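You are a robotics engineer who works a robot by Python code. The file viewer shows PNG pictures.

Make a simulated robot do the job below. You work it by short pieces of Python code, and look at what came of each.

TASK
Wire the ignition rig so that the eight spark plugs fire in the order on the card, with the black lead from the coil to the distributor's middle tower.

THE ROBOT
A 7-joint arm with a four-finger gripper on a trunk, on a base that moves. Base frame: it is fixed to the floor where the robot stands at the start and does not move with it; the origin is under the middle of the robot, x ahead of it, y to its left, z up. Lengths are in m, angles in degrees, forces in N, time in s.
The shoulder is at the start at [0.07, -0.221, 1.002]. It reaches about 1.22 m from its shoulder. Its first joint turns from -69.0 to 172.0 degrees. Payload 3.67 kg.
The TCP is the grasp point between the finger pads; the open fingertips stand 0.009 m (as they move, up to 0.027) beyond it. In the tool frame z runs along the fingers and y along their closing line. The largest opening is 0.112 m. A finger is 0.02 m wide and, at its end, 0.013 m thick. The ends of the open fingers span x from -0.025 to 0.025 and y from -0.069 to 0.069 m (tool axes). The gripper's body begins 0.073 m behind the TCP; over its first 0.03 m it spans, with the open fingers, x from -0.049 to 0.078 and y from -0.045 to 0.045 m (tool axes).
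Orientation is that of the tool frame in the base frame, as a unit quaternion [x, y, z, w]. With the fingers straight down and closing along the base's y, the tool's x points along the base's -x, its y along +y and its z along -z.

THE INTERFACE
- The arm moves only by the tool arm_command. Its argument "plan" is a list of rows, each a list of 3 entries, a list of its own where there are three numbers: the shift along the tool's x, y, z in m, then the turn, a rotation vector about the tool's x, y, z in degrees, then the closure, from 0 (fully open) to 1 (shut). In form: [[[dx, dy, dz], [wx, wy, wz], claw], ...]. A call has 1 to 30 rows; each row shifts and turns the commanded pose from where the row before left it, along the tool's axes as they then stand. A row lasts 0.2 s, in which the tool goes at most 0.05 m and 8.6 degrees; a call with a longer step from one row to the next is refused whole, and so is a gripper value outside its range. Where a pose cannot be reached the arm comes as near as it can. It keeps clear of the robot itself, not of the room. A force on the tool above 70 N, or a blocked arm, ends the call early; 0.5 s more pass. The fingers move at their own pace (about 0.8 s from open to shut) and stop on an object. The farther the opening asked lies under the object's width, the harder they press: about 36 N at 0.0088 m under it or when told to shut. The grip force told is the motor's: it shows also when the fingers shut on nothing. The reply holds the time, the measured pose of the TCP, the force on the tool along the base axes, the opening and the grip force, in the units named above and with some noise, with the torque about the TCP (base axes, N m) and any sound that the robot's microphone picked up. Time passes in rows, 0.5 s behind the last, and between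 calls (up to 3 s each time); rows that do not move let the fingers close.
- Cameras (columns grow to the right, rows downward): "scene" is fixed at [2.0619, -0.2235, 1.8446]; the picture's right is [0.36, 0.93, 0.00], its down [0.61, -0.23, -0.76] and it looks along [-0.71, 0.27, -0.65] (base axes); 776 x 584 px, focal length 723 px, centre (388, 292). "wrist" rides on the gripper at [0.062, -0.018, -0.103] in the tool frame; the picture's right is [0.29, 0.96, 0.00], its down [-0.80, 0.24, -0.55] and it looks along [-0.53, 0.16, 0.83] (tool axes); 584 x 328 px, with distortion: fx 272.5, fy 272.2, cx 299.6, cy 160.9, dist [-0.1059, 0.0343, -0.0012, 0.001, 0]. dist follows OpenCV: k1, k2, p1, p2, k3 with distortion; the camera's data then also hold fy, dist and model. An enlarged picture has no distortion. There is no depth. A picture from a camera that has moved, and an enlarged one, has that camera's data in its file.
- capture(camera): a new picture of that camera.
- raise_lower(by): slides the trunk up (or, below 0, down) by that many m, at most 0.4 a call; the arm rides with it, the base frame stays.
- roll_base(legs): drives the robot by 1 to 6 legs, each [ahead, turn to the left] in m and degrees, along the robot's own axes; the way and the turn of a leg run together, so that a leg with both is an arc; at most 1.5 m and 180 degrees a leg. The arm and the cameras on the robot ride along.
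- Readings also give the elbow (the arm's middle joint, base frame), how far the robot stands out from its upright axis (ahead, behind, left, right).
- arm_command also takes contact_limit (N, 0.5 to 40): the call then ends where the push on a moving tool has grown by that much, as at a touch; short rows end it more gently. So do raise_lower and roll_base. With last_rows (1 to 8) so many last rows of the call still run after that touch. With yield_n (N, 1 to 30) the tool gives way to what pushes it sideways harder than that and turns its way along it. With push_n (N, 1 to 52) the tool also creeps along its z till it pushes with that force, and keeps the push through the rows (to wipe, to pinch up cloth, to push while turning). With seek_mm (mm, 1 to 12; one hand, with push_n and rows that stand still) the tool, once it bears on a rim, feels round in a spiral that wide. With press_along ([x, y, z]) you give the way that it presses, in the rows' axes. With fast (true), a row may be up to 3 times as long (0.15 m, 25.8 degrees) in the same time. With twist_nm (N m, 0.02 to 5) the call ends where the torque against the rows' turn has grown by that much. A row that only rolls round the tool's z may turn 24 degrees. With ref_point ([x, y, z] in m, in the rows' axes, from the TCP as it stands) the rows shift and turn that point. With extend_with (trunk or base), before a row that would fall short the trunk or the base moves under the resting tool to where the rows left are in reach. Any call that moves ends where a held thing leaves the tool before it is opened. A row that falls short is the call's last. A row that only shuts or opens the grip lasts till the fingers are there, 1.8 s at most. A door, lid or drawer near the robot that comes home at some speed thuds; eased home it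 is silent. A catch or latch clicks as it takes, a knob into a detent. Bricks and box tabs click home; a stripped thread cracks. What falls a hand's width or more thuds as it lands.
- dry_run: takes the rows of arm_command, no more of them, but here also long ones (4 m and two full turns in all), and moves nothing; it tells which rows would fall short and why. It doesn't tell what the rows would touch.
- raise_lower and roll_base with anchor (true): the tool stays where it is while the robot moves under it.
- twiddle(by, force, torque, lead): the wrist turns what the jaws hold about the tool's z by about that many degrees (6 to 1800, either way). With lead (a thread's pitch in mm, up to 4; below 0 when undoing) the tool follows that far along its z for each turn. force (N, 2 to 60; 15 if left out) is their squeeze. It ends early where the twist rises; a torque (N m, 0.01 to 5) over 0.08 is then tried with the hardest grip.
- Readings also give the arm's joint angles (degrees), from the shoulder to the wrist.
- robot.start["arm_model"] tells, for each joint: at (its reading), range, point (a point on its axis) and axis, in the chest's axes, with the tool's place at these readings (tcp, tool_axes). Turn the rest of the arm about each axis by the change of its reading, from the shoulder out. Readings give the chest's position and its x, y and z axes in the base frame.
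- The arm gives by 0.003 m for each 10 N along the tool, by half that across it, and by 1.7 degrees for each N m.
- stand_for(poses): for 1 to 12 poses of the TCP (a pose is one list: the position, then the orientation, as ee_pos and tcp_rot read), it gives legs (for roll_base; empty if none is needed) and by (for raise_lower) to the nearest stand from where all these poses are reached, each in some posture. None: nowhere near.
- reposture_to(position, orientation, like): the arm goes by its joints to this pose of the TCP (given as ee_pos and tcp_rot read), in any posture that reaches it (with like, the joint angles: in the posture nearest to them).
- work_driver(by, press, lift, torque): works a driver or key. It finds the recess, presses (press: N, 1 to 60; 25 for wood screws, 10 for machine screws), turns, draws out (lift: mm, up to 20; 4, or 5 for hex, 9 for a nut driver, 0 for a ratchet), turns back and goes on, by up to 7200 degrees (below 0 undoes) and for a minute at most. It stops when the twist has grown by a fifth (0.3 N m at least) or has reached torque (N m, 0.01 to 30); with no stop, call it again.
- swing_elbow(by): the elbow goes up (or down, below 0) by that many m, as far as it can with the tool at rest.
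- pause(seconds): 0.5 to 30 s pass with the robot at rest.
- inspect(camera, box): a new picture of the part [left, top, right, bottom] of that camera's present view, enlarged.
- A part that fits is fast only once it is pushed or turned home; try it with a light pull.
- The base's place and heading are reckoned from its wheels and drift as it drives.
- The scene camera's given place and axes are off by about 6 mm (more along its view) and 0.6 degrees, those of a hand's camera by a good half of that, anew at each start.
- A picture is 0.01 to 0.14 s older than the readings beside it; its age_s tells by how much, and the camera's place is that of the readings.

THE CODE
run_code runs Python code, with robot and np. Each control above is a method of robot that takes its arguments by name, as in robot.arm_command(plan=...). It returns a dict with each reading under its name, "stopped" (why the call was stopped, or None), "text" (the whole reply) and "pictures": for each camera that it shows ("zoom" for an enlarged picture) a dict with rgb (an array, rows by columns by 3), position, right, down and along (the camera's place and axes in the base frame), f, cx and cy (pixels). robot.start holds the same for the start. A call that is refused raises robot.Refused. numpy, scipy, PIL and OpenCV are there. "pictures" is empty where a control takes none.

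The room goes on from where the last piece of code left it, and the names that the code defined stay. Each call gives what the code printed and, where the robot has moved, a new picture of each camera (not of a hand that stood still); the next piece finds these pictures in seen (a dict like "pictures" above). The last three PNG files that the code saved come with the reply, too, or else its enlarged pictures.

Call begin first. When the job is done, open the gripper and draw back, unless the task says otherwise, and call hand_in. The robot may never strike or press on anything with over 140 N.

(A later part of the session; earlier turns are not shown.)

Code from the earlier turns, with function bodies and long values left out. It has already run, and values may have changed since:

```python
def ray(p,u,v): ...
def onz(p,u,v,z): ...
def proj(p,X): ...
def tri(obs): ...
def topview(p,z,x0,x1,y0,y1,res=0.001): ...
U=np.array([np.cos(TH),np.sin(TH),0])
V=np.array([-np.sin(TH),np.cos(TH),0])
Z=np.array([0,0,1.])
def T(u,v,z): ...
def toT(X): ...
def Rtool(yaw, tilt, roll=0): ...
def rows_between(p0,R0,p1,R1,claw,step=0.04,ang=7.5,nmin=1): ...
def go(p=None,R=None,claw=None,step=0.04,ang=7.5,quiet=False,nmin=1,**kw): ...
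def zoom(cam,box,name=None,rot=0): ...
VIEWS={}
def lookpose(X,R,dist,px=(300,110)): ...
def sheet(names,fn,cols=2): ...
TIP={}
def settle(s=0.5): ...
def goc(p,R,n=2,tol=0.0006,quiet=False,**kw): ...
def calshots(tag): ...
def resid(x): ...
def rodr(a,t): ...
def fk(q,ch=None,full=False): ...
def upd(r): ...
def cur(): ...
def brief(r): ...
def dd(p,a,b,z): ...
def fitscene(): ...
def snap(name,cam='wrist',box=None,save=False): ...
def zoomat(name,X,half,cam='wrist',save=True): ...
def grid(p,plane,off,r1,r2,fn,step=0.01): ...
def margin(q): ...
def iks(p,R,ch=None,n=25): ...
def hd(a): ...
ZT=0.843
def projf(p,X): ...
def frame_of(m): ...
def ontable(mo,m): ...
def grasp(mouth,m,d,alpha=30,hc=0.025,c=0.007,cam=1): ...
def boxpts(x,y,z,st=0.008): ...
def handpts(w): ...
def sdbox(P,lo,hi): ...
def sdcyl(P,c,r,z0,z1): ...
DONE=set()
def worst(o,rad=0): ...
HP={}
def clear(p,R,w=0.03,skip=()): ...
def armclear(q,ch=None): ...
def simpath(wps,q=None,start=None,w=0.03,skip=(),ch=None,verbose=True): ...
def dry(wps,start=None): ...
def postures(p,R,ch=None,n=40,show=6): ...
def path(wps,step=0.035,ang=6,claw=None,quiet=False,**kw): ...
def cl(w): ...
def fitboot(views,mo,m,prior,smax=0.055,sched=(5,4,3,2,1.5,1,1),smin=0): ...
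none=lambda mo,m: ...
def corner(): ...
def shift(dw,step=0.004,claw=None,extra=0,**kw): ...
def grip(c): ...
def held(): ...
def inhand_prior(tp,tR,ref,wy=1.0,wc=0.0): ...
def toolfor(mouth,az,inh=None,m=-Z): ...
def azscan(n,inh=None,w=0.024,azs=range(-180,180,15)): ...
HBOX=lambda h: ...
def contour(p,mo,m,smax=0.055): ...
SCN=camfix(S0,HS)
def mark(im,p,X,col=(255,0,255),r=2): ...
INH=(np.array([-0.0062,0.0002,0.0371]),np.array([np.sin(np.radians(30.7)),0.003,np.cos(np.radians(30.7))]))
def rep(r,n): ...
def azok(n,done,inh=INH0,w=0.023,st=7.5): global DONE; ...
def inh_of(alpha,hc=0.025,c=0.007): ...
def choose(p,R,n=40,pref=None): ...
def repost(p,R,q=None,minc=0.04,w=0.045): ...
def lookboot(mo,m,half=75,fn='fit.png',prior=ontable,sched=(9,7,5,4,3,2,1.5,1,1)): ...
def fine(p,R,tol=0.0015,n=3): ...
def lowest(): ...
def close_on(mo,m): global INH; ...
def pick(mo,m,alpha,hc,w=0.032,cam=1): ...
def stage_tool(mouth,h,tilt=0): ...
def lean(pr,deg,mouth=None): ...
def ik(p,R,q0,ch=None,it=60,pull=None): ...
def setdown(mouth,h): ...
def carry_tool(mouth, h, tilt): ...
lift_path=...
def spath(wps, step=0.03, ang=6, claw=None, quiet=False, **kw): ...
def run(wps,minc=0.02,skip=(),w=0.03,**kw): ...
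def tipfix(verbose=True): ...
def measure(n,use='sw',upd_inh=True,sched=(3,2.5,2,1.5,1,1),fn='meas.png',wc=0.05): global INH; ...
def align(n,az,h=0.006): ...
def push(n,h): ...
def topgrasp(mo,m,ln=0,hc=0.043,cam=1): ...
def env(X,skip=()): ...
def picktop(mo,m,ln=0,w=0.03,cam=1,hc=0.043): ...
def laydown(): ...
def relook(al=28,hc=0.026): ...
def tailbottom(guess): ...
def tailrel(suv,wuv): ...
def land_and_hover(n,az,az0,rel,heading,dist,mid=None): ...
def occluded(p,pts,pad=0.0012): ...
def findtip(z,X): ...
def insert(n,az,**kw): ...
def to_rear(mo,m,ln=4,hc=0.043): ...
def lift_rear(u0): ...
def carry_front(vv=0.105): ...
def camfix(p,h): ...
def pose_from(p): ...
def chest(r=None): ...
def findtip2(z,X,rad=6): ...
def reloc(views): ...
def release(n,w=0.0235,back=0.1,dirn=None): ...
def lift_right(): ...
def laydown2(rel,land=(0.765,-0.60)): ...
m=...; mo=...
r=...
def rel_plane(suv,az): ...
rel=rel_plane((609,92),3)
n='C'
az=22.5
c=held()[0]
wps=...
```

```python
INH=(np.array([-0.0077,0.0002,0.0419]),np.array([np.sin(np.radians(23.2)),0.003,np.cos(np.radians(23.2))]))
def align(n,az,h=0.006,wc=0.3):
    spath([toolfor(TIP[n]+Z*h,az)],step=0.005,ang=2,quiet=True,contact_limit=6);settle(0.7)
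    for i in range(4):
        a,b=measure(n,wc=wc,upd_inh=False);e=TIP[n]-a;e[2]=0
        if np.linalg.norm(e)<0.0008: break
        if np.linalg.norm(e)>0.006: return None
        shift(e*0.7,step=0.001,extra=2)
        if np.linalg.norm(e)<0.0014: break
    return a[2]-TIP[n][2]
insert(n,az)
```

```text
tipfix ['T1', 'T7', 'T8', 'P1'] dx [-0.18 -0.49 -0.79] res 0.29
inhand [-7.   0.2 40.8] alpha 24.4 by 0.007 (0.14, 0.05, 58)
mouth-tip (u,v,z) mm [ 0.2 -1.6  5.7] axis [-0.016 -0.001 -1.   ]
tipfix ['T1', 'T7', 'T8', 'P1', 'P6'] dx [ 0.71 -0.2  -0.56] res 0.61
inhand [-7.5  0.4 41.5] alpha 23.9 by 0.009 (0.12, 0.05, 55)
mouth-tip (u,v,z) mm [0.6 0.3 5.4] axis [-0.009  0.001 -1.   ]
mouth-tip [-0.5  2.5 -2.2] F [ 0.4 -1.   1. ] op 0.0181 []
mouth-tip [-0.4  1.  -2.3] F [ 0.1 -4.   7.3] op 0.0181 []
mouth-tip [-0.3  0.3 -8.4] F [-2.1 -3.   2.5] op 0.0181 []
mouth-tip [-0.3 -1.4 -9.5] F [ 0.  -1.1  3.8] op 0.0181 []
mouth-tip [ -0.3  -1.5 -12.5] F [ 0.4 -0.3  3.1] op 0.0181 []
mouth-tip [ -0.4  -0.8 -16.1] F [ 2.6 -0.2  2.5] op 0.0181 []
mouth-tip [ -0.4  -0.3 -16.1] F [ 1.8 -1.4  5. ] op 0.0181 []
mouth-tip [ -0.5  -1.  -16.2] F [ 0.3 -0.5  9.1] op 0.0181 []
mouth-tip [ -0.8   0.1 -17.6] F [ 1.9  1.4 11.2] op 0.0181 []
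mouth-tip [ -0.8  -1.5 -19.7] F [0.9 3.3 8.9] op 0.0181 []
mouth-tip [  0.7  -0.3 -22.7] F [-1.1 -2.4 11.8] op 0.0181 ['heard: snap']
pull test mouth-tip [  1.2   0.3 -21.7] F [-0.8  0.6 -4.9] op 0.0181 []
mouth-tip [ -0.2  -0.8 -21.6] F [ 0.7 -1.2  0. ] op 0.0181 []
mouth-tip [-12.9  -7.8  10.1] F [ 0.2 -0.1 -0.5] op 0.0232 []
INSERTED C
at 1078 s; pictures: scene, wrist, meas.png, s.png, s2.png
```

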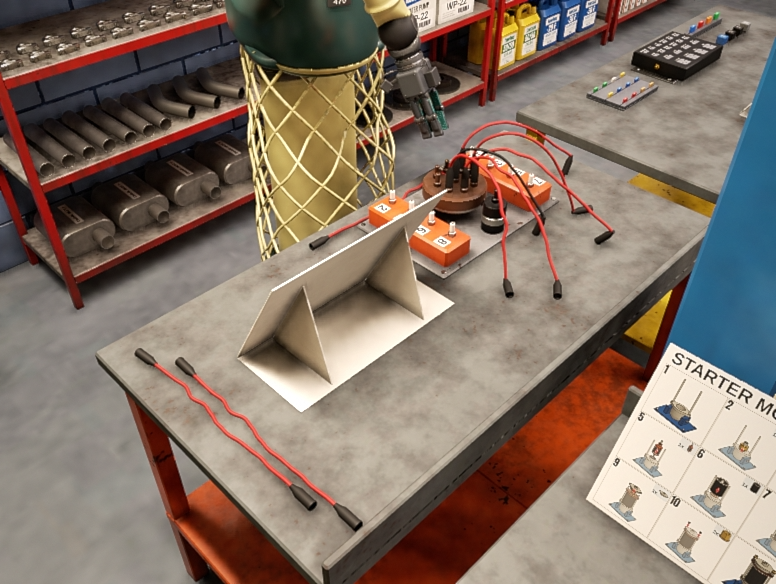

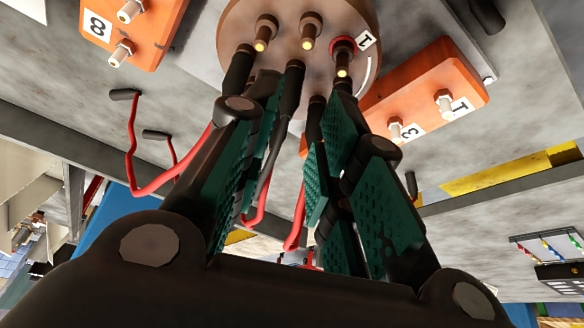

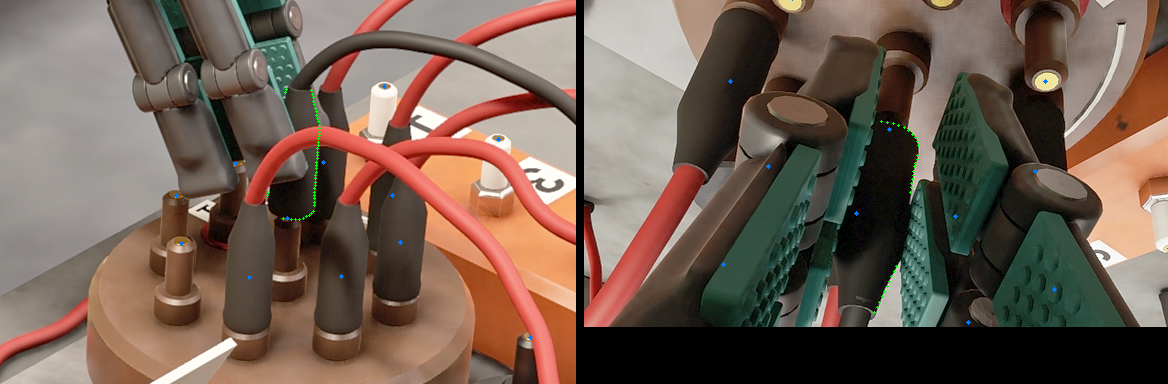

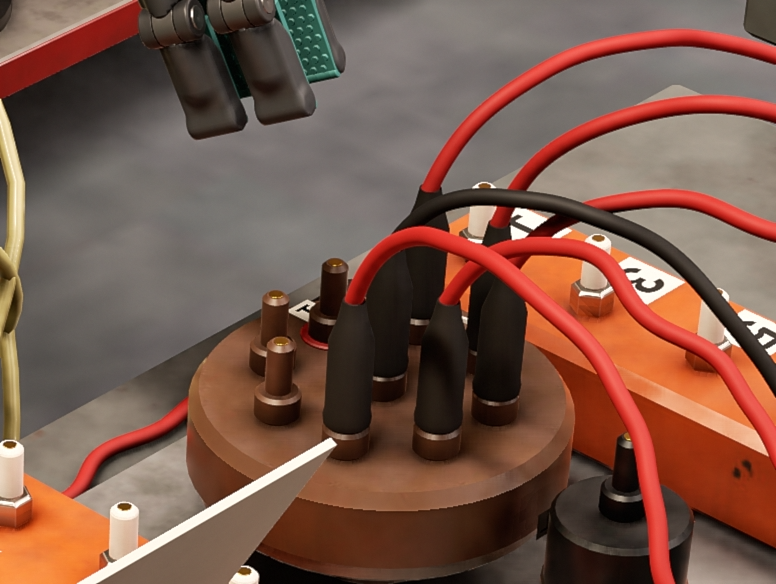

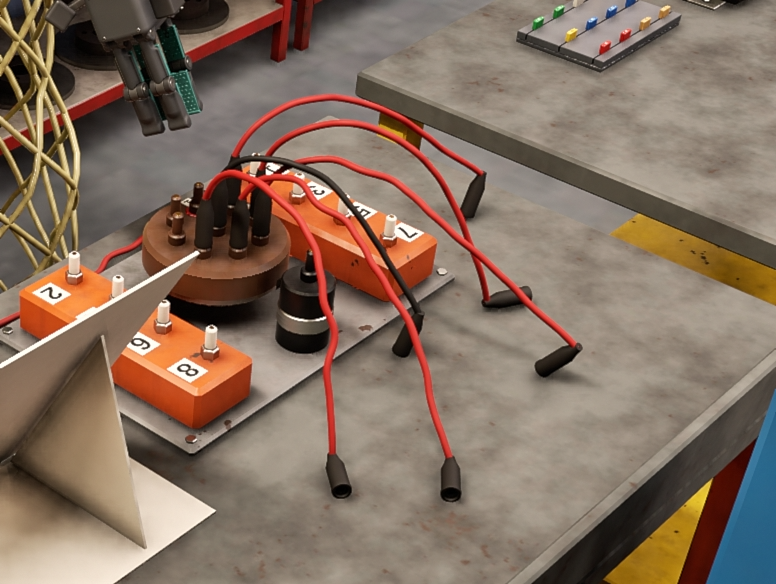

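```python
run([(T(0.80,0.02,1.25),Rtool(0,10))])
r=upd(robot.roll_base(legs=[[0,24]],anchor=True));print(r['robot x, y, heading'],toT(r['elbow']))
reloc([(T(0.84,0.0,1.17),Rtool(-40,-10)),(T(0.82,0.04,1.18),Rtool(10,-10)),(T(0.80,0.15,1.18),Rtool(-20,0))])
run([(T(1.06,0.14,1.2),Rtool(0,-15))],w=0.11);settle(1);snap('top1',save=True);
run([(T(1.06,0.14,1.2),Rtool(-70,-15))],w=0.11);settle(1);snap('top2');snap('s2','scene',[470,120,670,320],save=True);
```

```text
sim True [ 166.  -23.   17.  121. -147.   31.  154.] (0.089, 'C')
every row is in reach
t 1081.8 T [0.8024 0.0205 1.2514] F [-0.6, -1.3, 1.2] op 0.0232 gf 0.2 q [144.4, 14.5, 44.4, 121.2, -56.3, -43.6, 51.7] stop None []
   err mm [2.  1.4 1.4] elbow [ 0.47 -0.23  1.76] lean [0.0001, 0.0002]
[0.1314, 0.2997, 25.7] [ 0.5101 -0.2587  1.767 ]
sim True [146.  32.  18. 121. -43. -47.  77.] (0.1474, 'T6')
every row is in reach
['T8', 'P8', 'P2', 'P4', 'P5', 'P6']
sim True [142.  33.  29. 123. -52. -57.  42.] (0.1461, 'T6')
every row is in reach
['T1', 'T7', 'coil', 'P8', 'P4', 'P6']
sim True [146.  16.  29. 128. -50. -39.  82.] (0.152, 'T2')
every row is in reach
['T1', 'T7', 'T8', 'coil', 'P1', 'P7', 'P8', 'P3']
shift mm [ 0.3047  1.0593 -0.4276] yaw deg 0.03 res 0.31751341047603304 1.462568561877196
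sim True [122.  18.  41.  80. -39. -76.  37.] (0.1589, 'C')
every row is in reach
t 1102.7 T [1.0617 0.1404 1.2004] F [0.8, -0.2, 0.5] op 0.1099 gf 0.0 q [122.2, 17.7, 40.7, 79.8, -38.6, -76.0, 36.9] stop None []
   err mm [1.4 1.  0.4] elbow [ 0.76 -0.12  1.6 ] lean [0.0003, 0.0004]
sim True [130.  18.  29.  88. -23. -54.  94.] (0.1995, 'T5')
every row is in reach
t 1107.8 T [1.0589 0.141  1.1998] F [1.1, -0.9, 0.0] op 0.1099 gf 0.2 q [130.2, 17.7, 29.0, 88.4, -22.4, -53.8, 94.1] stop None []
   err mm [-1.4  0.5 -0.2] elbow [ 0.72 -0.13  1.66] lean [0.0003, -0.0001]
at 1109 s; pictures: scene, wrist, top1.png, s2.png
```

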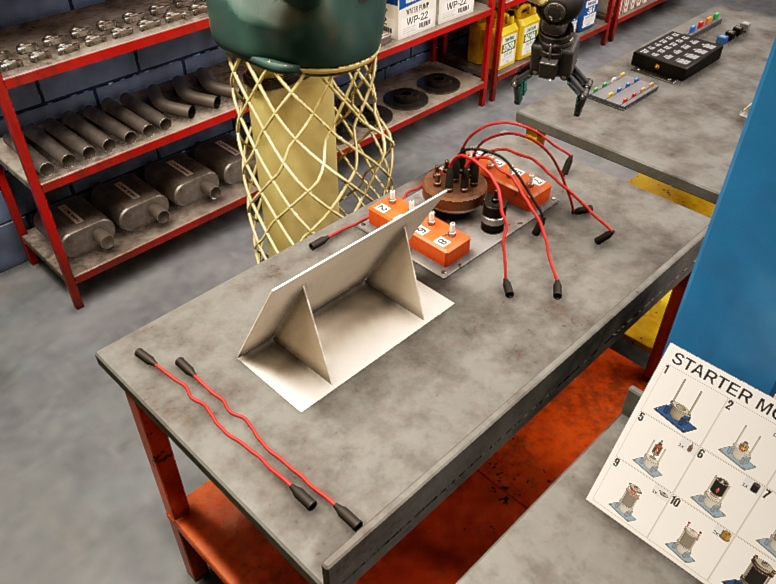

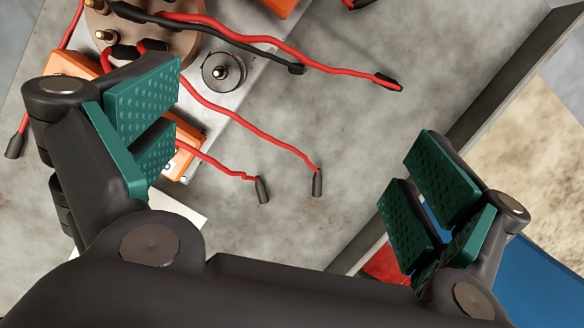

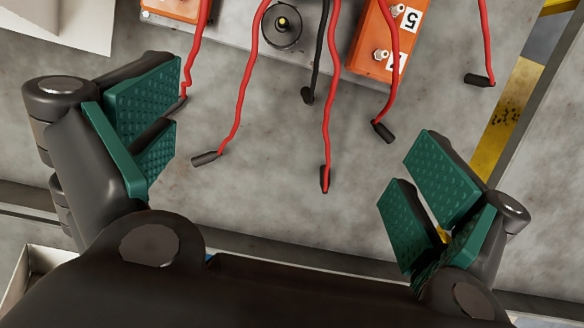

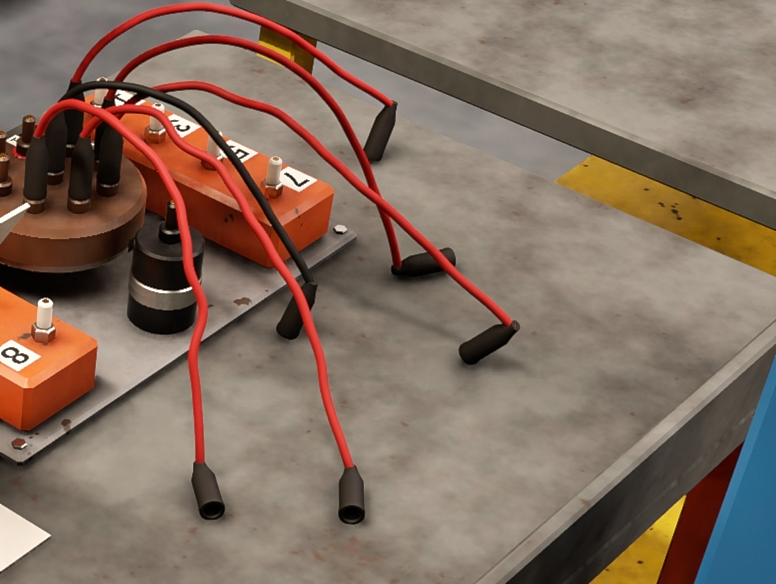

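```python
s=VIEWS['s2'];t1=VIEWS['top1'];t2=VIEWS['top2']
O=dict(T2=(((373,155),(393,104)),t1,((466,79),(493,84))),T3=(((452,258),(393,272)),t1,((391,139),(374,123))),T4=(((467,353),(516,325)),t2,((377,77),(402,88))),
 C=(((287,330),(312,285)),t2,((290,68),(305,69))),T5=(((352,514),(351,467)),t2,((316,196),(318,171))),T6=(((212,510),(199,464)),t2,((265,202),(259,177))))
BE={}
for k,(a,w,b) in O.items():
    mo,r1=tri([(s,*a[0]),(w,*b[0])]);nk,r2=tri([(s,*a[1]),(w,*b[1])]);m=(mo-nk)/np.linalg.norm(mo-nk);BE[k]=(mo,m)
    print(k,toT(mo),toT(nk),'len %.3f'%np.linalg.norm(mo-nk),r1,r2,'heading %.0f pitch %.0f'%(np.degrees(np.arctan2(m@V,m@U)),np.degrees(np.arcsin(-m[2]))))
# cable centre lines of the black tail and its neighbours
for nm,pts in dict(C=[(312,285),(270,215),(215,140)],T4=[(516,325),(420,235),(300,130)],T5=[(351,467),(310,310),(250,200)]).items():
    b=BE[nm][0]-BE[nm][1]*0.055;a=TIP[nm];dv=b-a;nrm=np.cross(dv,Z);nrm/=np.linalg.norm(nrm)
    for uv in pts:
        o,d=ray(s,*uv);print(nm,toT(o+d*((a-o)@nrm)/(d@nrm)))
```

```text
T2 [0.9497 0.4541 0.8486] [0.9492 0.475  0.8926] len 0.049 [0.0002, 0.0002] [0.0006, 0.0006] heading -89 pitch 65
T3 [1.0931 0.3575 0.85  ] [1.0703 0.3124 0.8481] len 0.051 [0.0011, 0.0011] [0.0037, 0.0037] heading 63 pitch -2
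T4 [1.1759 0.2543 0.8481] [1.2081 0.2589 0.8896] len 0.053 [0.0009, 0.0009] [0.0007, 0.0007] heading -172 pitch 52
C [1.0505 0.1786 0.846 ] [1.0651 0.1878 0.8927] len 0.050 [0.0027, 0.0027] [0.0009, 0.0009] heading -148 pitch 70
T5 [1.2257 0.0178 0.853 ] [1.196  0.0606 0.8548] len 0.052 [0.0008, 0.0008] [0.0, 0.0] heading -55 pitch 2
T6 [ 1.1515 -0.0488  0.8526] [ 1.1129 -0.0128  0.8523] len 0.053 [0.0007, 0.0007] [0.0016, 0.0016] heading -43 pitch -0
C [1.0641 0.1878 0.8922]
C [1.0244 0.1742 0.9464]
C [0.9756 0.1575 1.001 ]
T4 [1.2076 0.2584 0.8893]
T4 [1.1281 0.2265 0.9511]
T4 [1.0314 0.1877 1.0205]
T5 [1.1948 0.0629 0.8528]
T5 [1.1344 0.0697 0.9625]
T5 [1.0657 0.0774 1.0225]
at 1109 s; pictures: none, as the robot has not moved
```

```python
CAB=dict(T4=[(0.894,0.133,0.996),(0.93,0.148,1.03),(0.98,0.168,1.035),(1.031,0.188,1.02),(1.128,0.226,0.951),(1.208,0.258,0.889)],
T5=[(0.894,0.097,0.996),(0.93,0.094,1.03),(0.99,0.085,1.035),(1.066,0.077,1.02),(1.134,0.07,0.96),(1.195,0.063,0.853)],
C=[(0.851,0.115,0.996),(0.88,0.125,1.03),(0.93,0.142,1.03),(0.976,0.158,1.0),(1.024,0.174,0.946),(1.064,0.188,0.892)],
T3=[(0.869,0.158,0.996),(0.91,0.19,1.05),(0.97,0.235,1.05),(1.03,0.28,0.98),(1.07,0.312,0.85)],
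T6=[(0.868,0.072,0.996),(0.91,0.057,1.05),(0.98,0.033,1.05),(1.06,0.005,0.97),(1.113,-0.013,0.852)],
T2=[(0.833,0.158,0.996),(0.85,0.205,1.045),(0.875,0.275,1.04),(0.91,0.37,0.98),(0.949,0.475,0.893)])
from scipy.spatial import cKDTree
def dens(L):
    L=np.array([T(*x) for x in L]);return np.vstack([np.linspace(a,b,int(np.linalg.norm(b-a)/0.005)+2) for a,b in zip(L,L[1:])])
def cabclear(p,R,w=0.03,keys=None):
    if w not in HP: HP[w]=handpts(w)
    F,B=HP[w];P=p+np.vstack([F,B,[[0,0,-0.22]]])@R.T;rad=np.r_[np.zeros(len(P)-1),0.04];o={}
    for k in keys or CAB: o[k]=round(float((cKDTree(dens(CAB[k])).query(P)[0]-rad).min()-0.0035),3)
    return o
def dfrom(m,az):
    d=hd(az);d=d-m*(m@d);return d/np.linalg.norm(d)
run([(T(1.12,0.13,1.1),Rtool(-10,-45))],w=0.11,minc=0.03);settle(1)
mo,m=BE['C'];w=zoomat('w',mo-m*0.027,60,save=False);s=zoomat('s',mo-m*0.027,65,'scene',save=False)
def rest(mo,m): return np.repeat([(mo[2]-0.0095*np.sqrt(max(0,1-m[2]**2))-ZT)*1000*0.2],10)
a,b,q,ims=fitboot([s,w],mo,m,rest,sched=(7,5,4,3,2,1.5,1,1));sheet(ims,'fit.png');print(toT(a),toT(b),q);BE['C']=(a,b)
mo,m=a,b
for az in range(90,271,15):
    for al in (15,22,30):
        p,R=grasp(mo,m,dfrom(m,az),al,0.030);L=iks(p,R,None,8)
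        print(az,al,clear(p,R,0.034),cabclear(p,R,0.034,['T4','T5','C']),'ik',round(max(map(margin,L))) if L else None)
```

```text
sim True [  97.    9.   44.   39.  -26. -109.   31.] (0.1728, 'coil')
every row is in reach
t 1112.6 T [1.1197 0.129  1.1001] F [-0.2, 0.5, 0.0] op 0.1099 gf 0.2 q [97.7, 8.2, 42.2, 38.8, -24.2, -108.8, 30.2] stop None []
   err mm [ 0.2 -1.   0.1] elbow [ 0.83 -0.04  1.4 ] lean [0.0003, -0.0002]
[1.0542 0.1779 0.8468] [-0.2442 -0.0583 -0.968 ] (0.12, 0.04, 136)
90 15 ((0.0153, 'table'), (0.0532, 'coilbody')) {'T4': 0.012, 'T5': 0.0, 'C': -0.002} ik 49
90 22 ((0.0096, 'table'), (0.0463, 'coilbody')) {'T4': 0.025, 'T5': -0.001, 'C': 0.003} ik 50
90 30 ((0.0034, 'table'), (0.0399, 'coilbody')) {'T4': 0.041, 'T5': -0.0, 'C': 0.007} ik 47
105 15 ((0.0125, 'table'), (0.0656, 'coilbody')) {'T4': 0.017, 'T5': 0.001, 'C': 0.004} ik 39
105 22 ((0.0069, 'table'), (0.062, 'coilbody')) {'T4': 0.03, 'T5': 0.0, 'C': 0.007} ik 40
105 30 ((0.0009, 'table'), (0.059, 'coilbody')) {'T4': 0.046, 'T5': 0.0, 'C': 0.011} ik 48
120 15 ((0.0102, 'table'), (0.0756, 'coilbody')) {'T4': 0.015, 'T5': -0.001, 'C': 0.008} ik 43
120 22 ((0.0047, 'table'), (0.0743, 'coilbody')) {'T4': 0.028, 'T5': -0.001, 'C': 0.011} ik 43
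120 30 ((-0.0011, 'table'), (0.0595, 'table')) {'T4': 0.043, 'T5': -0.001, 'C': 0.013} ik 39
135 15 ((0.0085, 'table'), (0.0812, 'coilbody')) {'T4': 0.012, 'T5': 0.025, 'C': 0.01} ik 38
135 22 ((0.0032, 'table'), (0.0733, 'table')) {'T4': 0.024, 'T5': 0.015, 'C': 0.011} ik 38
135 30 ((-0.0025, 'table'), (0.0519, 'table')) {'T4': 0.037, 'T5': 0.004, 'C': 0.012} ik 26
150 15 ((0.0076, 'table'), (0.0863, 'table')) {'T4': 0.005, 'T5': 0.037, 'C': 0.008} ik 32
150 22 ((0.0024, 'table'), (0.0679, 'table')) {'T4': 0.014, 'T5': 0.03, 'C': 0.009} ik 30
150 30 ((-0.0031, 'table'), (0.0461, 'table')) {'T4': 0.024, 'T5': 0.024, 'C': 0.01} ik 22
165 15 ((0.0076, 'table'), (0.0834, 'table')) {'T4': 0.002, 'T5': 0.052, 'C': 0.007} ik 31
165 22 ((0.0024, 'table'), (0.0646, 'table')) {'T4': 0.003, 'T5': 0.049, 'C': 0.007} ik 26
165 30 ((-0.003, 'table'), (0.0425, 'table')) {'T4': 0.01, 'T5': 0.046, 'C': 0.008} ik 16
180 15 ((0.0084, 'table'), (0.0828, 'table')) {'T4': 0.001, 'T5': 0.068, 'C': 0.006} ik 28
180 22 ((0.0033, 'table'), (0.0638, 'table')) {'T4': 0.001, 'T5': 0.068, 'C': 0.006} ik 17
180 30 ((-0.002, 'table'), (0.0415, 'table')) {'T4': 0.001, 'T5': 0.069, 'C': 0.007} ik 9
195 15 ((0.0097, 'table'), (0.0844, 'table')) {'T4': 0.0, 'T5': 0.074, 'C': 0.006} ik 27
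195 22 ((0.0046, 'table'), (0.0653, 'table')) {'T4': -0.001, 'T5': 0.078, 'C': 0.006} ik 21
195 30 ((-0.0007, 'table'), (0.0429, 'table')) {'T4': -0.002, 'T5': 0.081, 'C': 0.006} ik 4
210 15 ((0.0082, 'table'), (0.0855, 'table')) {'T4': -0.001, 'T5': 0.082, 'C': 0.006} ik 19
210 22 ((0.003, 'table'), (0.0665, 'table')) {'T4': -0.002, 'T5': 0.088, 'C': 0.006} ik 21
210 30 ((-0.0023, 'table'), (0.0442, 'table')) {'T4': -0.002, 'T5': 0.095, 'C': 0.006} ik 10
225 15 ((0.0075, 'table'), (0.0888, 'table')) {'T4': -0.001, 'T5': 0.092, 'C': 0.004} ik 28
225 22 ((0.0023, 'table'), (0.0701, 'table')) {'T4': -0.001, 'T5': 0.101, 'C': 0.005} ik 21
225 30 ((-0.0031, 'table'), (0.048, 'table')) {'T4': -0.001, 'T5': 0.106, 'C': 0.006} ik 12
240 15 ((0.0078, 'table'), (0.0848, 'bankL')) {'T4': 0.0, 'T5': 0.1, 'C': 0.002} ik 23
240 22 ((0.0025, 'table'), (0.0757, 'table')) {'T4': -0.001, 'T5': 0.111, 'C': 0.004} ik 24
240 30 ((-0.0031, 'table'), (0.054, 'table')) {'T4': -0.001, 'T5': 0.116, 'C': 0.005} ik 14
255 15 ((0.0088, 'table'), (0.0738, 'bankL')) {'T4': 0.002, 'T5': 0.104, 'C': -0.001} ik 30
255 22 ((0.0034, 'table'), (0.0674, 'bankL')) {'T4': -0.001, 'T5': 0.117, 'C': 0.001} ik 23
255 30 ((-0.0023, 'table'), (0.0604, 'bankL')) {'T4': -0.003, 'T5': 0.125, 'C': 0.004} ik 20
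270 15 ((0.0106, 'table'), (0.0648, 'bankL')) {'T4': -0.0, 'T5': 0.107, 'C': -0.003} ik 30
270 22 ((0.0051, 'table'), (0.053, 'bankL')) {'T4': -0.002, 'T5': 0.121, 'C': -0.001} ik 29
270 30 ((-0.0008, 'table'), (0.0378, 'bankL')) {'T4': -0.003, 'T5': 0.131, 'C': 0.002} ik 23
at 1114 s; pictures: scene, wrist, fit.png
```

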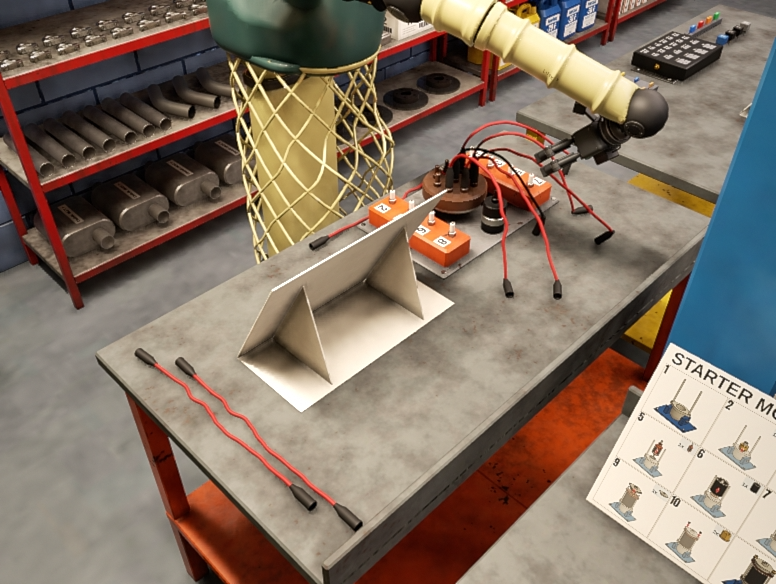

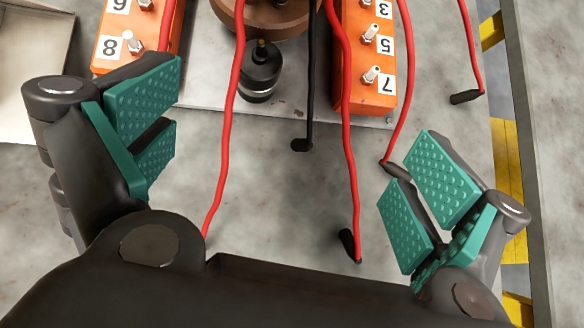

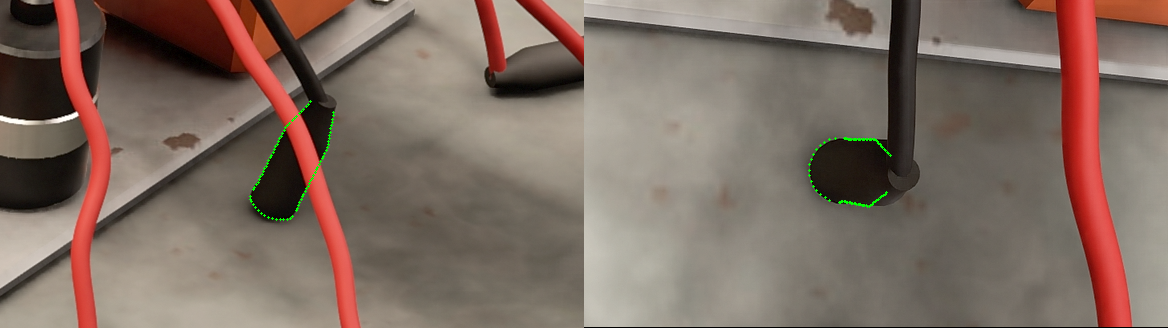

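```python
nk=onz(w,903-584,180,0.8975);print(toT(nk),proj(s,nk),proj(s,a-b*0.0547))
def rest_neck(nk,wt=1.0):
    return lambda mo,m:np.r_[rest(mo,m),np.repeat((mo-m*0.0547-nk)[:2]*1000*wt,8)]
m=(a-nk)/np.linalg.norm(a-nk)
a,b,q,ims=fitboot([s,w],a,m,rest_neck(nk),sched=(4,3,2,1.5,1,1));sheet(ims,'fit.png');print(toT(a),toT(b),q);BE['C']=(a,b);mo,m=a,b
for az in (135,142,150,160):
    for al in (15,20):
        p,R=grasp(mo,m,dfrom(m,az),al,0.030);print(az,al,clear(p,R,0.034),cabclear(p,R,0.034,['T4','T5','C']))
inh=inh_of(18,0.030);azok('coil',DONE,inh,w=0.026,st=15)
for az in range(-180,180,30):
    p,R=toolfor(TIP['coil']-Z*0.023,az,inh);print(az,cabclear(p,R,0.026,['T4','T5','T6','T3']))
```

```text
[1.0684 0.1851 0.8975] [424.643 250.223] [417.8103 248.7512]
[1.0543 0.1779 0.8467] [-0.2354 -0.0817 -0.9685] (0.16, 0.02, 141)
135 15 ((0.0091, 'table'), (0.0817, 'coilbody')) {'T4': 0.008, 'T5': 0.028, 'C': 0.01}
135 20 ((0.0052, 'table'), (0.081, 'table')) {'T4': 0.017, 'T5': 0.021, 'C': 0.011}
142 15 ((0.0084, 'table'), (0.0845, 'coilbody')) {'T4': 0.007, 'T5': 0.033, 'C': 0.01}
142 20 ((0.0045, 'table'), (0.0781, 'table')) {'T4': 0.015, 'T5': 0.028, 'C': 0.01}
150 15 ((0.0079, 'table'), (0.0881, 'table')) {'T4': 0.003, 'T5': 0.04, 'C': 0.009}
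150 20 ((0.004, 'table'), (0.0751, 'table')) {'T4': 0.009, 'T5': 0.035, 'C': 0.009}
160 15 ((0.0075, 'table'), (0.0854, 'table')) {'T4': 0.002, 'T5': 0.049, 'C': 0.008}
160 20 ((0.0037, 'table'), (0.0722, 'table')) {'T4': 0.003, 'T5': 0.046, 'C': 0.008}
coil  -180:27 -165:27 -150:27 -135:27 -120:27 -105:27 -90:27 -75:27 -60:21 -45:11 -30:16 -15:12 0:18 15:11 30:16 45:11 60:22 75:27 90:27 105:27 120:27 135:27 150:27 165:27
-180 {'T4': 0.018, 'T5': -0.001, 'T6': 0.04, 'T3': 0.074}
-150 {'T4': 0.001, 'T5': 0.006, 'T6': 0.06, 'T3': 0.057}
-120 {'T4': -0.002, 'T5': 0.021, 'T6': 0.076, 'T3': 0.019}
-90 {'T4': -0.002, 'T5': 0.029, 'T6': 0.073, 'T3': 0.002}
-60 {'T4': -0.003, 'T5': 0.011, 'T6': 0.054, 'T3': 0.007}
-30 {'T4': -0.001, 'T5': 0.0, 'T6': 0.036, 'T3': 0.01}
0 {'T4': -0.001, 'T5': -0.001, 'T6': 0.01, 'T3': 0.023}
30 {'T4': 0.013, 'T5': -0.001, 'T6': -0.001, 'T3': 0.053}
60 {'T4': 0.024, 'T5': -0.002, 'T6': 0.002, 'T3': 0.068}
90 {'T4': 0.039, 'T5': -0.001, 'T6': 0.001, 'T3': 0.081}
120 {'T4': 0.05, 'T5': -0.002, 'T6': 0.0, 'T3': 0.093}
150 {'T4': 0.032, 'T5': -0.001, 'T6': 0.022, 'T3': 0.095}
at 1114 s; pictures: fit.png
```

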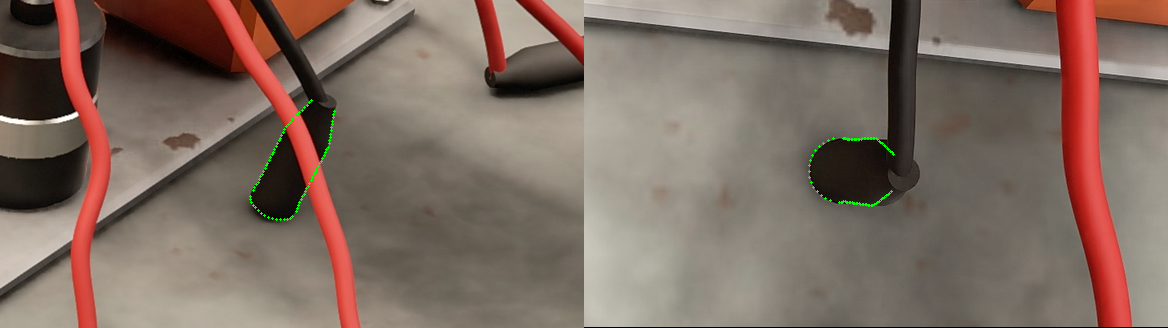

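```python
pg,Rg=grasp(mo,m,dfrom(m,147),17,0.030)
for t in (0.2,0.15,0.1,0.05,0):
    p=pg-Rg[:,2]*t*0.5+Z*t*0.6;print(t,cabclear(p,Rg,0.036,['T4','T5','C']))
def pre(t): return (pg-Rg[:,2]*t*0.5+Z*t*0.6,Rg)
L=postures(pg,Rg,show=4);postures(*toolfor(TIP['coil'],170,inh),show=3)
wps=[(T(1.12,0.13,1.15),Rtool(0,-10)),(T(1.12,0.13,1.15),Rtool(80,0)),pre(0.2),pre(0.04)]
simpath(wps+[pre(0)]);dry(wps+[pre(0)])
```

```text
0.2 {'T4': 0.092, 'T5': 0.083, 'C': 0.139}
0.15 {'T4': 0.045, 'T5': 0.053, 'C': 0.097}
0.1 {'T4': 0.004, 'T5': 0.045, 'C': 0.055}
0.05 {'T4': 0.006, 'T5': 0.041, 'C': 0.019}
0 {'T4': 0.008, 'T5': 0.035, 'C': 0.01}
    [  91.   10.   44.   54.  -38.  -76. -118.] m33 elbow [ 0.83 -0.05  1.34] (0.1453, 'card')
    [ 83.  16.  64.  54. 123.  83.  68.] m32 elbow [ 0.82 -0.09  1.29] (0.0985, 'card')
    [  80.   17.   71.   54.  -64.  -86. -110.] m29 elbow [ 0.82 -0.1   1.26] (0.084, 'card')
    [  97.    1.   19.   54.  -11.  -71. -130.] m24 elbow [0.84 0.02 1.39] (0.1757, 'coil')
    [ 102.   30.   54.   89.  -60.  -71. -124.] m44 elbow [ 0.78 -0.22  1.44] (0.1639, 'card')
    [106.  28.  48.  89. 125.  67.  54.] m39 elbow [ 0.78 -0.2   1.47] (0.1773, 'card')
    [ 113.   20.   34.   89.  -41.  -59. -134.] m38 elbow [ 0.79 -0.15  1.52] (0.1988, 'card')
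 -> [1.12 0.13 1.15] ok [117.  15.  38.  72. -41. -71.  33.] [(0.181, 'coil'), (0.24, 'card'), (0.2467, 'card')]
 -> [1.12 0.13 1.15] ok [115.  23.  49.  80. -60. -67. -36.] [(0.1974, 'coil'), (0.2265, 'card'), (0.3047, 'card')]
 -> [1.1294 0.1597 1.0929] ok [  97.   16.   64.   53.  -50.  -95. -112.] [(0.1714, 'coil'), (0.2229, 'card'), (0.2142, 'card')]
 -> [1.0924 0.1666 0.9263] ok [  87.   16.   61.   55.  -53.  -85. -112.] [(0.0485, 'table'), (0.1191, 'coilbody'), (0.1237, 'card')]
 -> [1.0831 0.1684 0.8847] ok [  85.   15.   61.   54.  -54.  -82. -113.] [(0.0069, 'table'), (0.0839, 'table'), (0.1055, 'card')]
every row is in reach
at 1114 s; pictures: scene, wrist
```

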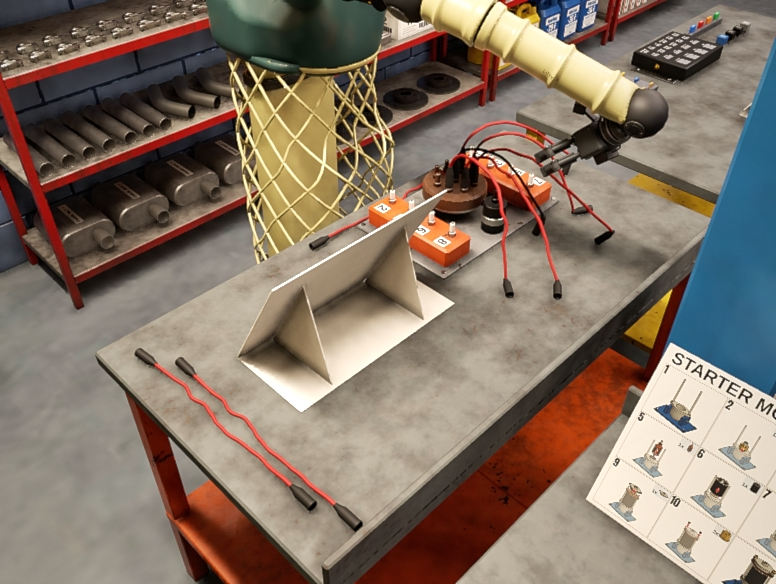

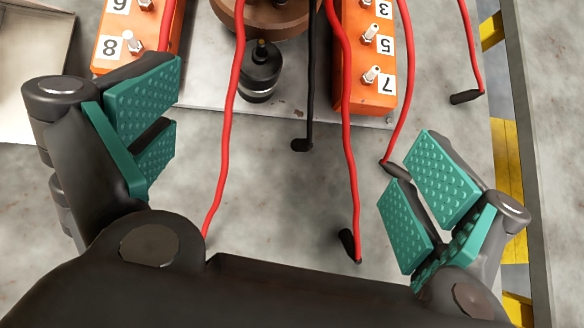

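```python
run(wps[:3],claw=cl(0.036),ang=6)
r=upd(robot.swing_elbow(by=0.07));print(toT(r['elbow']))
wps=[(pre(0.1)[0]-V*0.015,Rg),pre(0.04)]
run(wps,step=0.015,contact_limit=5);settle(1)
w=zoomat('w',mo-m*0.027,80,save=False);s=zoomat('s',mo-m*0.027,65,'scene',save=False)
a,b,q,ims=fitboot([s,w],mo,m,rest,sched=(4,3,2,1.5,1,1));sheet(ims,'fit.png');print(toT(a),toT(b),q)
```

```text
sim True [  97.   16.   64.   53.  -50.  -95. -112.] (0.1714, 'coil')
every row is in reach
t 1123.0 T [1.1295 0.1606 1.0923] F [0.7, 0.2, 0.1] op 0.0362 gf 0.0 q [96.3, 16.1, 64.5, 53.1, -50.7, -95.2, -111.6] stop None []
   err mm [-0.2  0.9 -0.6] elbow [ 0.83 -0.1   1.4 ] lean [0.0005, -0.0002]
[ 0.8213 -0.0519  1.4624]
sim True [  96.    9.   39.   55.  -32.  -77. -120.] (0.0485, 'table')
every row is in reach
t 1132.0 T [1.0927 0.1649 0.9263] F [-0.1, 0.1, 0.1] op 0.0362 gf 0.0 q [96.0, 9.1, 38.0, 55.4, -31.0, -76.7, -120.7] stop None []
   err mm [ 1.1 -1.4 -0. ] elbow [ 0.84 -0.05  1.38] lean [0.0003, -0.0002]
[1.0513 0.1809 0.8414] [-0.2469 -0.1194 -0.9616] (0.28, -0.17, 145)
at 1133 s; pictures: scene, wrist, fit.png
```

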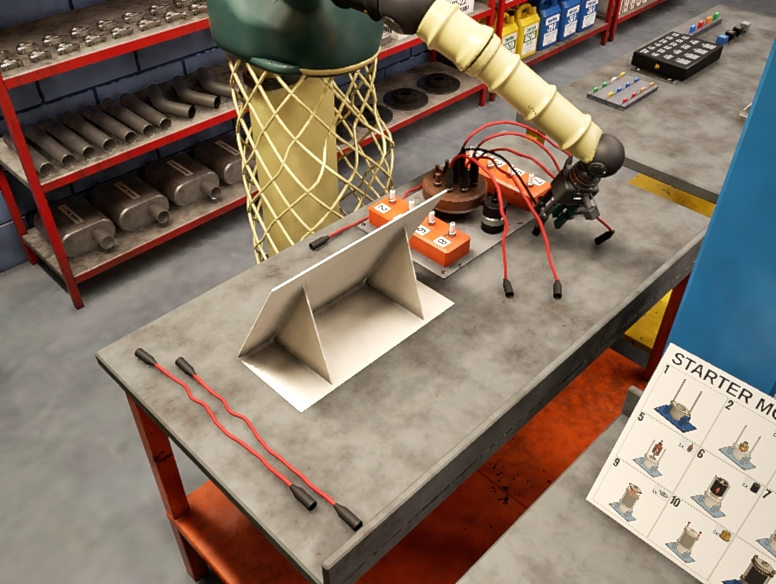

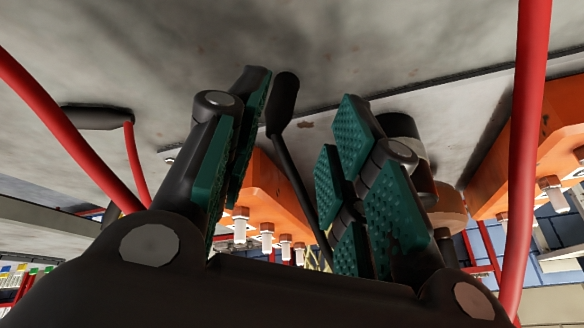

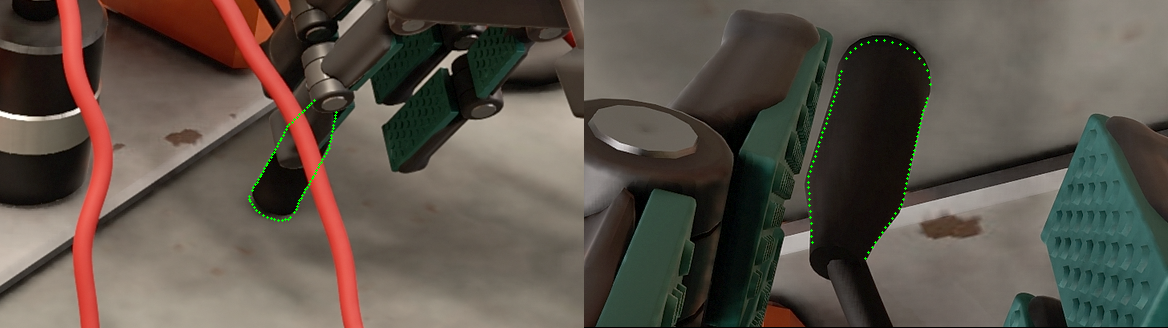

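```python
def near(mo0,m0,wp=0.15,wm=0.15): return lambda mo,m:np.r_[rest(mo,m),np.repeat(np.r_[(mo-mo0)*1000*wp,(m-m0)*30*wm],6)]
a,b,q,ims=fitboot([w],mo,m,near(mo,m),sched=(4,3,2,1.5,1,1));print(toT(a),toT(b),q);mo,m=a,b
pg,Rg=grasp(mo,m,dfrom(m,147),17,0.030,c=0.009);print(clear(pg,Rg,0.036))
def grab(mo,m,pg,Rg):
    global INH
    r=spath([(pg,Rg)],step=0.006,ang=2,contact_limit=3);settle(0.7);print('off',fine(pg,Rg,0.002,1))
    w=zoomat('w',mo-m*0.027,90,save=False)
    r=grip(cl(0.022));r=grip(1.0);r=settle(0.5);print('grip',r['opening'],r['grip_force'],r['mean force'])
    p,R=cur();a=R.T@(mo-p);b=R.T@m;print('before',a,b);a[1]=0;b[1]=0;INH=(a,b/np.linalg.norm(b))
    w2=zoomat('w2',mo-m*0.027,90,save=False);sheet([w['rgb'],w2['rgb']],'grab.png')
    return 0.016<r['opening']<0.0205
ok=grab(mo,m,pg,Rg)
if ok: shift(Z*0.03,step=0.005,contact_limit=5);settle()
zoomat('s',held()[0],65,'scene');
```

```text
[1.0565 0.1794 0.8457] [-0.2586 -0.1013 -0.9607] (0.06, 0.01, 86)
((0.0042, 'table'), (0.0801, 'table'))
t 1136.1 T [1.0854 0.1703 0.8848] F [0.6, -0.6, 0.0] op 0.0362 gf 0.1 q [92.3, 7.0, 36.9, 52.0, -30.8, -77.6, -120.7] stop None []
   err mm [ 1.4 -1.   1.4] elbow [ 0.83 -0.03  1.35] lean [0.0004, 0.0]
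off [ 0.2234  0.94   -0.3348]
grip 0.0195 35.8 [0.08, 0.03, 0.16]
before [-0.0079  0.0014  0.0471] [0.2957 0.0023 0.9553]
at 1143 s; pictures: scene, wrist, grab.png, s.png
```

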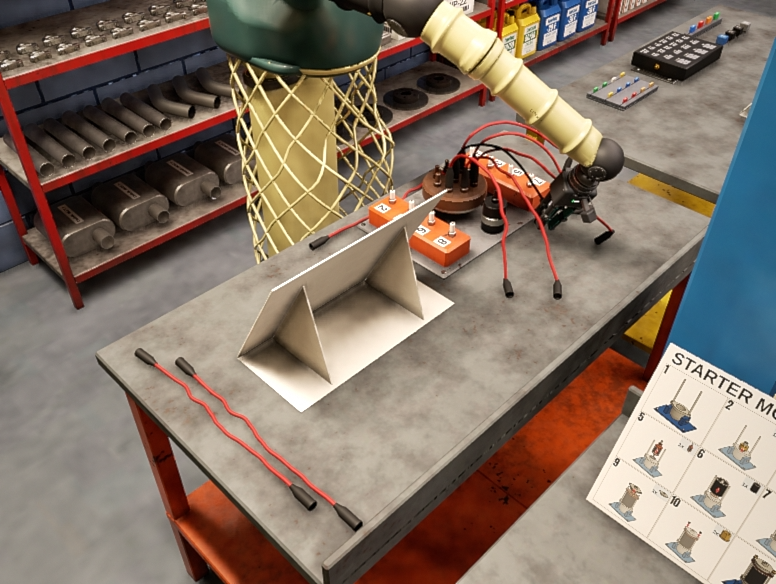

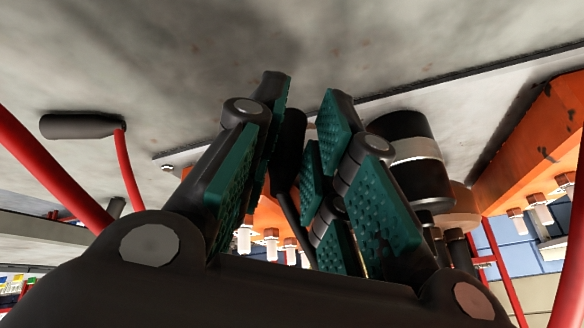

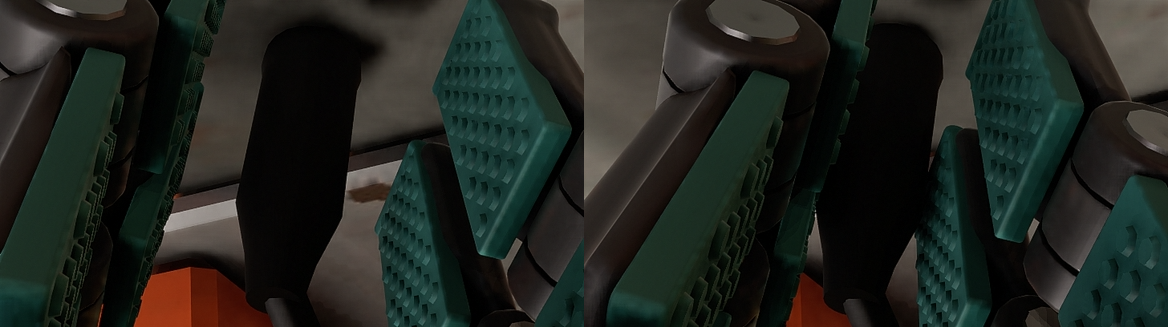

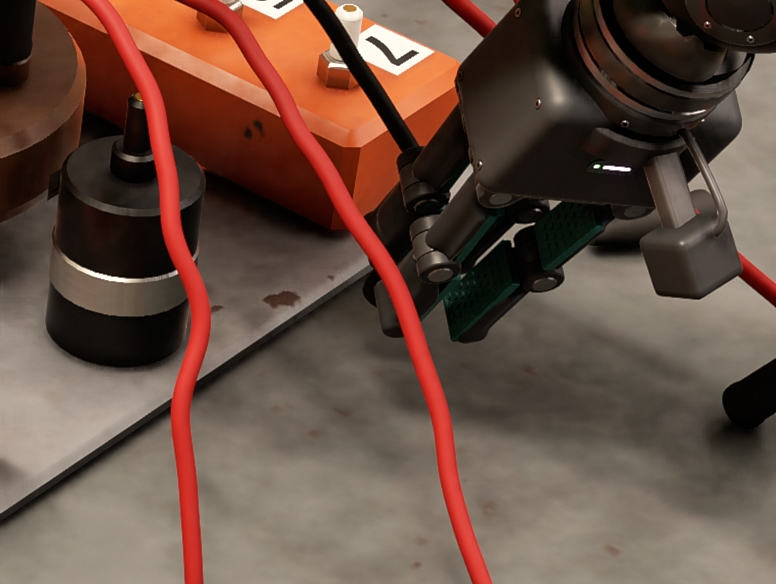

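```python
n='coil';az=178
mm=held()[1]
wps=[toolfor(T(1.055,0.16,0.94),155,m=(mm-Z)/np.linalg.norm(mm-Z)),toolfor(T(1.03,0.135,0.995),170),toolfor(TIP[n]+Z*0.025,az)]
for p,R in wps: print(cabclear(p,R,0.018,['T4','T5']))
if run(wps,minc=0.003,step=0.012,ang=4,contact_limit=6):
    settle(1.5);res=measure(n,sched=(4,3,2,1.5,1,1))
snap('s2','scene',[400,90,640,270],save=True);
```

```text
{'T4': 0.014, 'T5': 0.036}
{'T4': 0.022, 'T5': 0.024}
{'T4': 0.021, 'T5': -0.001}
sim True [ 114.   21.   37.   90.  -45.  -63. -138.] (0.0501, 'coil')
every row is in reach
t 1151.7 T [0.9941 0.1136 1.0293] F [1.1, 0.5, -0.6] op 0.0195 gf 36.0 q [113.5, 22.0, 38.4, 90.1, -46.7, -62.7, -136.9] stop None []
   err mm [-0.8 -0.3 -1.2] elbow [ 0.78 -0.16  1.53] lean [0.0003, -0.0002]
tipfix ['P8'] dx [-1.36 -0.11  1.04] res 0.09
inhand [-7.9  0.6 46.9] alpha 15.2 by 0.018 (0.1, -0.02, 40)
mouth-tip (u,v,z) mm [-2.2 -0.4 25. ] axis [-0.036 -0.015 -0.999]
at 1154 s; pictures: scene, wrist, meas.png, s2.png
```

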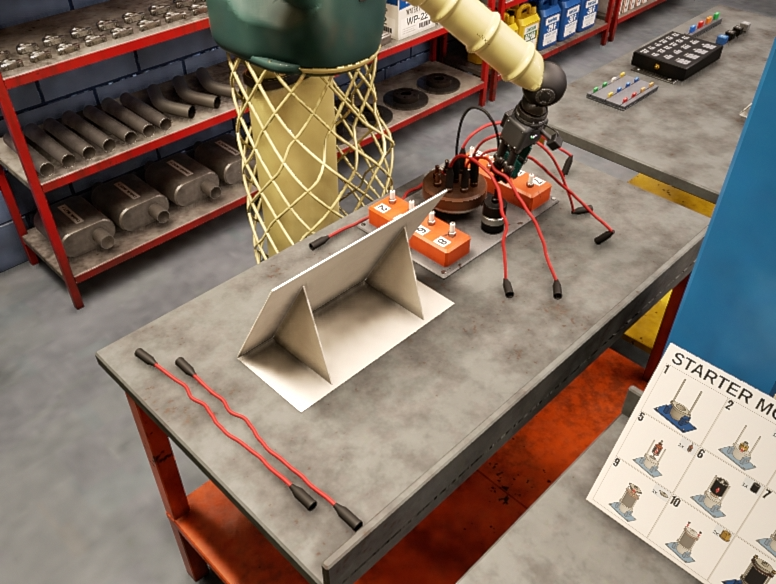

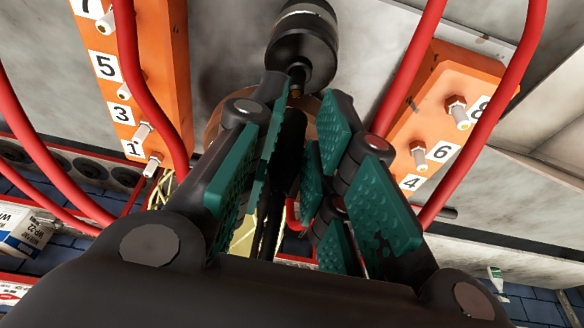

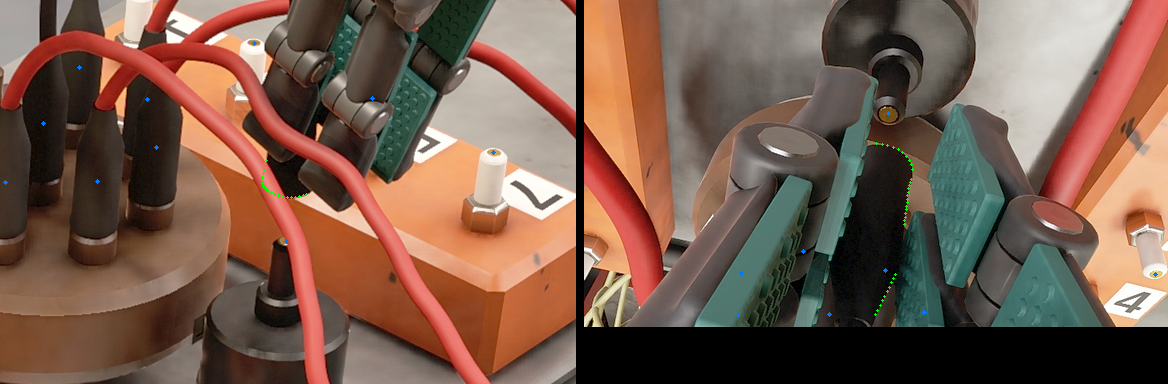

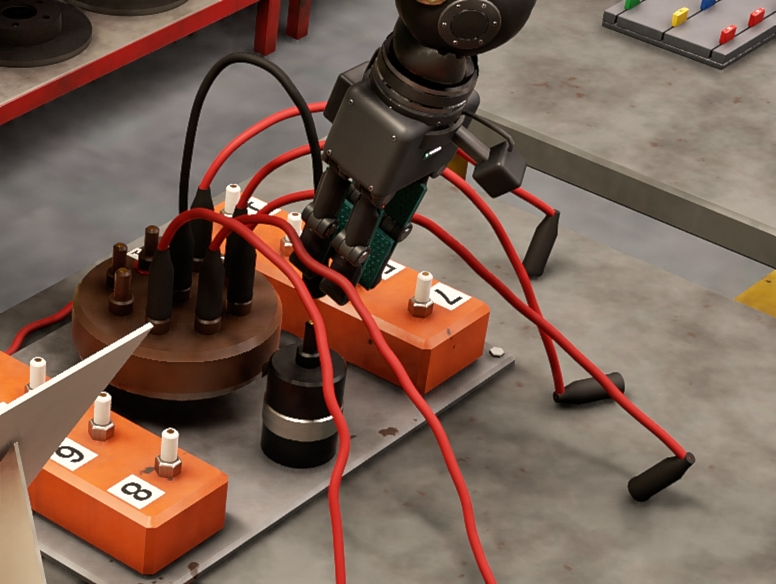

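```python
insert(n,az,w=0.026,back=0.14,dirn=(Z*0.97+U*0.24))
```

```text
tipfix ['P8'] dx [-0.5  -1.27  1.71] res 0.09
inhand [-8.1  0.7 48.1] alpha 15.7 by 0.010 (0.1, -0.02, 41)
mouth-tip (u,v,z) mm [0.8 0.4 6.8] axis [ 0.007  0.005 -1.   ]
mouth-tip [ 2.9 -0.1 -5.3] F [-0.9 -0.1  0.7] op 0.0195 []
mouth-tip [ 2.   2.  -8.1] F [-0.7  0.5  2.1] op 0.0195 []
mouth-tip [  2.3   0.8 -10.2] F [-1.1  0.4  4.5] op 0.0195 []
mouth-tip [  3.8   0.3 -13.9] F [-0.1  1.5  2.9] op 0.0195 []
mouth-tip [  3.    1.3 -14.7] F [-1.6 -0.6  6.4] op 0.0195 []
mouth-tip [  3.    0.9 -15.6] F [2.7 1.2 7.5] op 0.0195 []
mouth-tip [  2.9   0.4 -16.8] F [ 1.2  1.2 11.6] op 0.0195 []
mouth-tip [  3.5   1.  -19. ] F [ 2.1  1.5 10. ] op 0.0195 []
mouth-tip [  3.4  -0.9 -19.1] F [ 1.4 -0.7 10. ] op 0.0195 []
mouth-tip [  4.5   0.7 -21.8] F [ 0.2 -0.2 10. ] op 0.0195 ['heard: snap']
pull test mouth-tip [  3.7   1.2 -22.2] F [ 0.9  0.2 -4.4] op 0.0195 []
mouth-tip [  3.5   0.2 -22.8] F [-0.6  1.3  0.4] op 0.0195 []
mouth-tip [11.1  0.9 11.2] F [ 0.3  0.2 -0.6] op 0.0262 []
INSERTED coil
at 1186 s; pictures: scene, wrist, meas.png, s.png, s2.png
```

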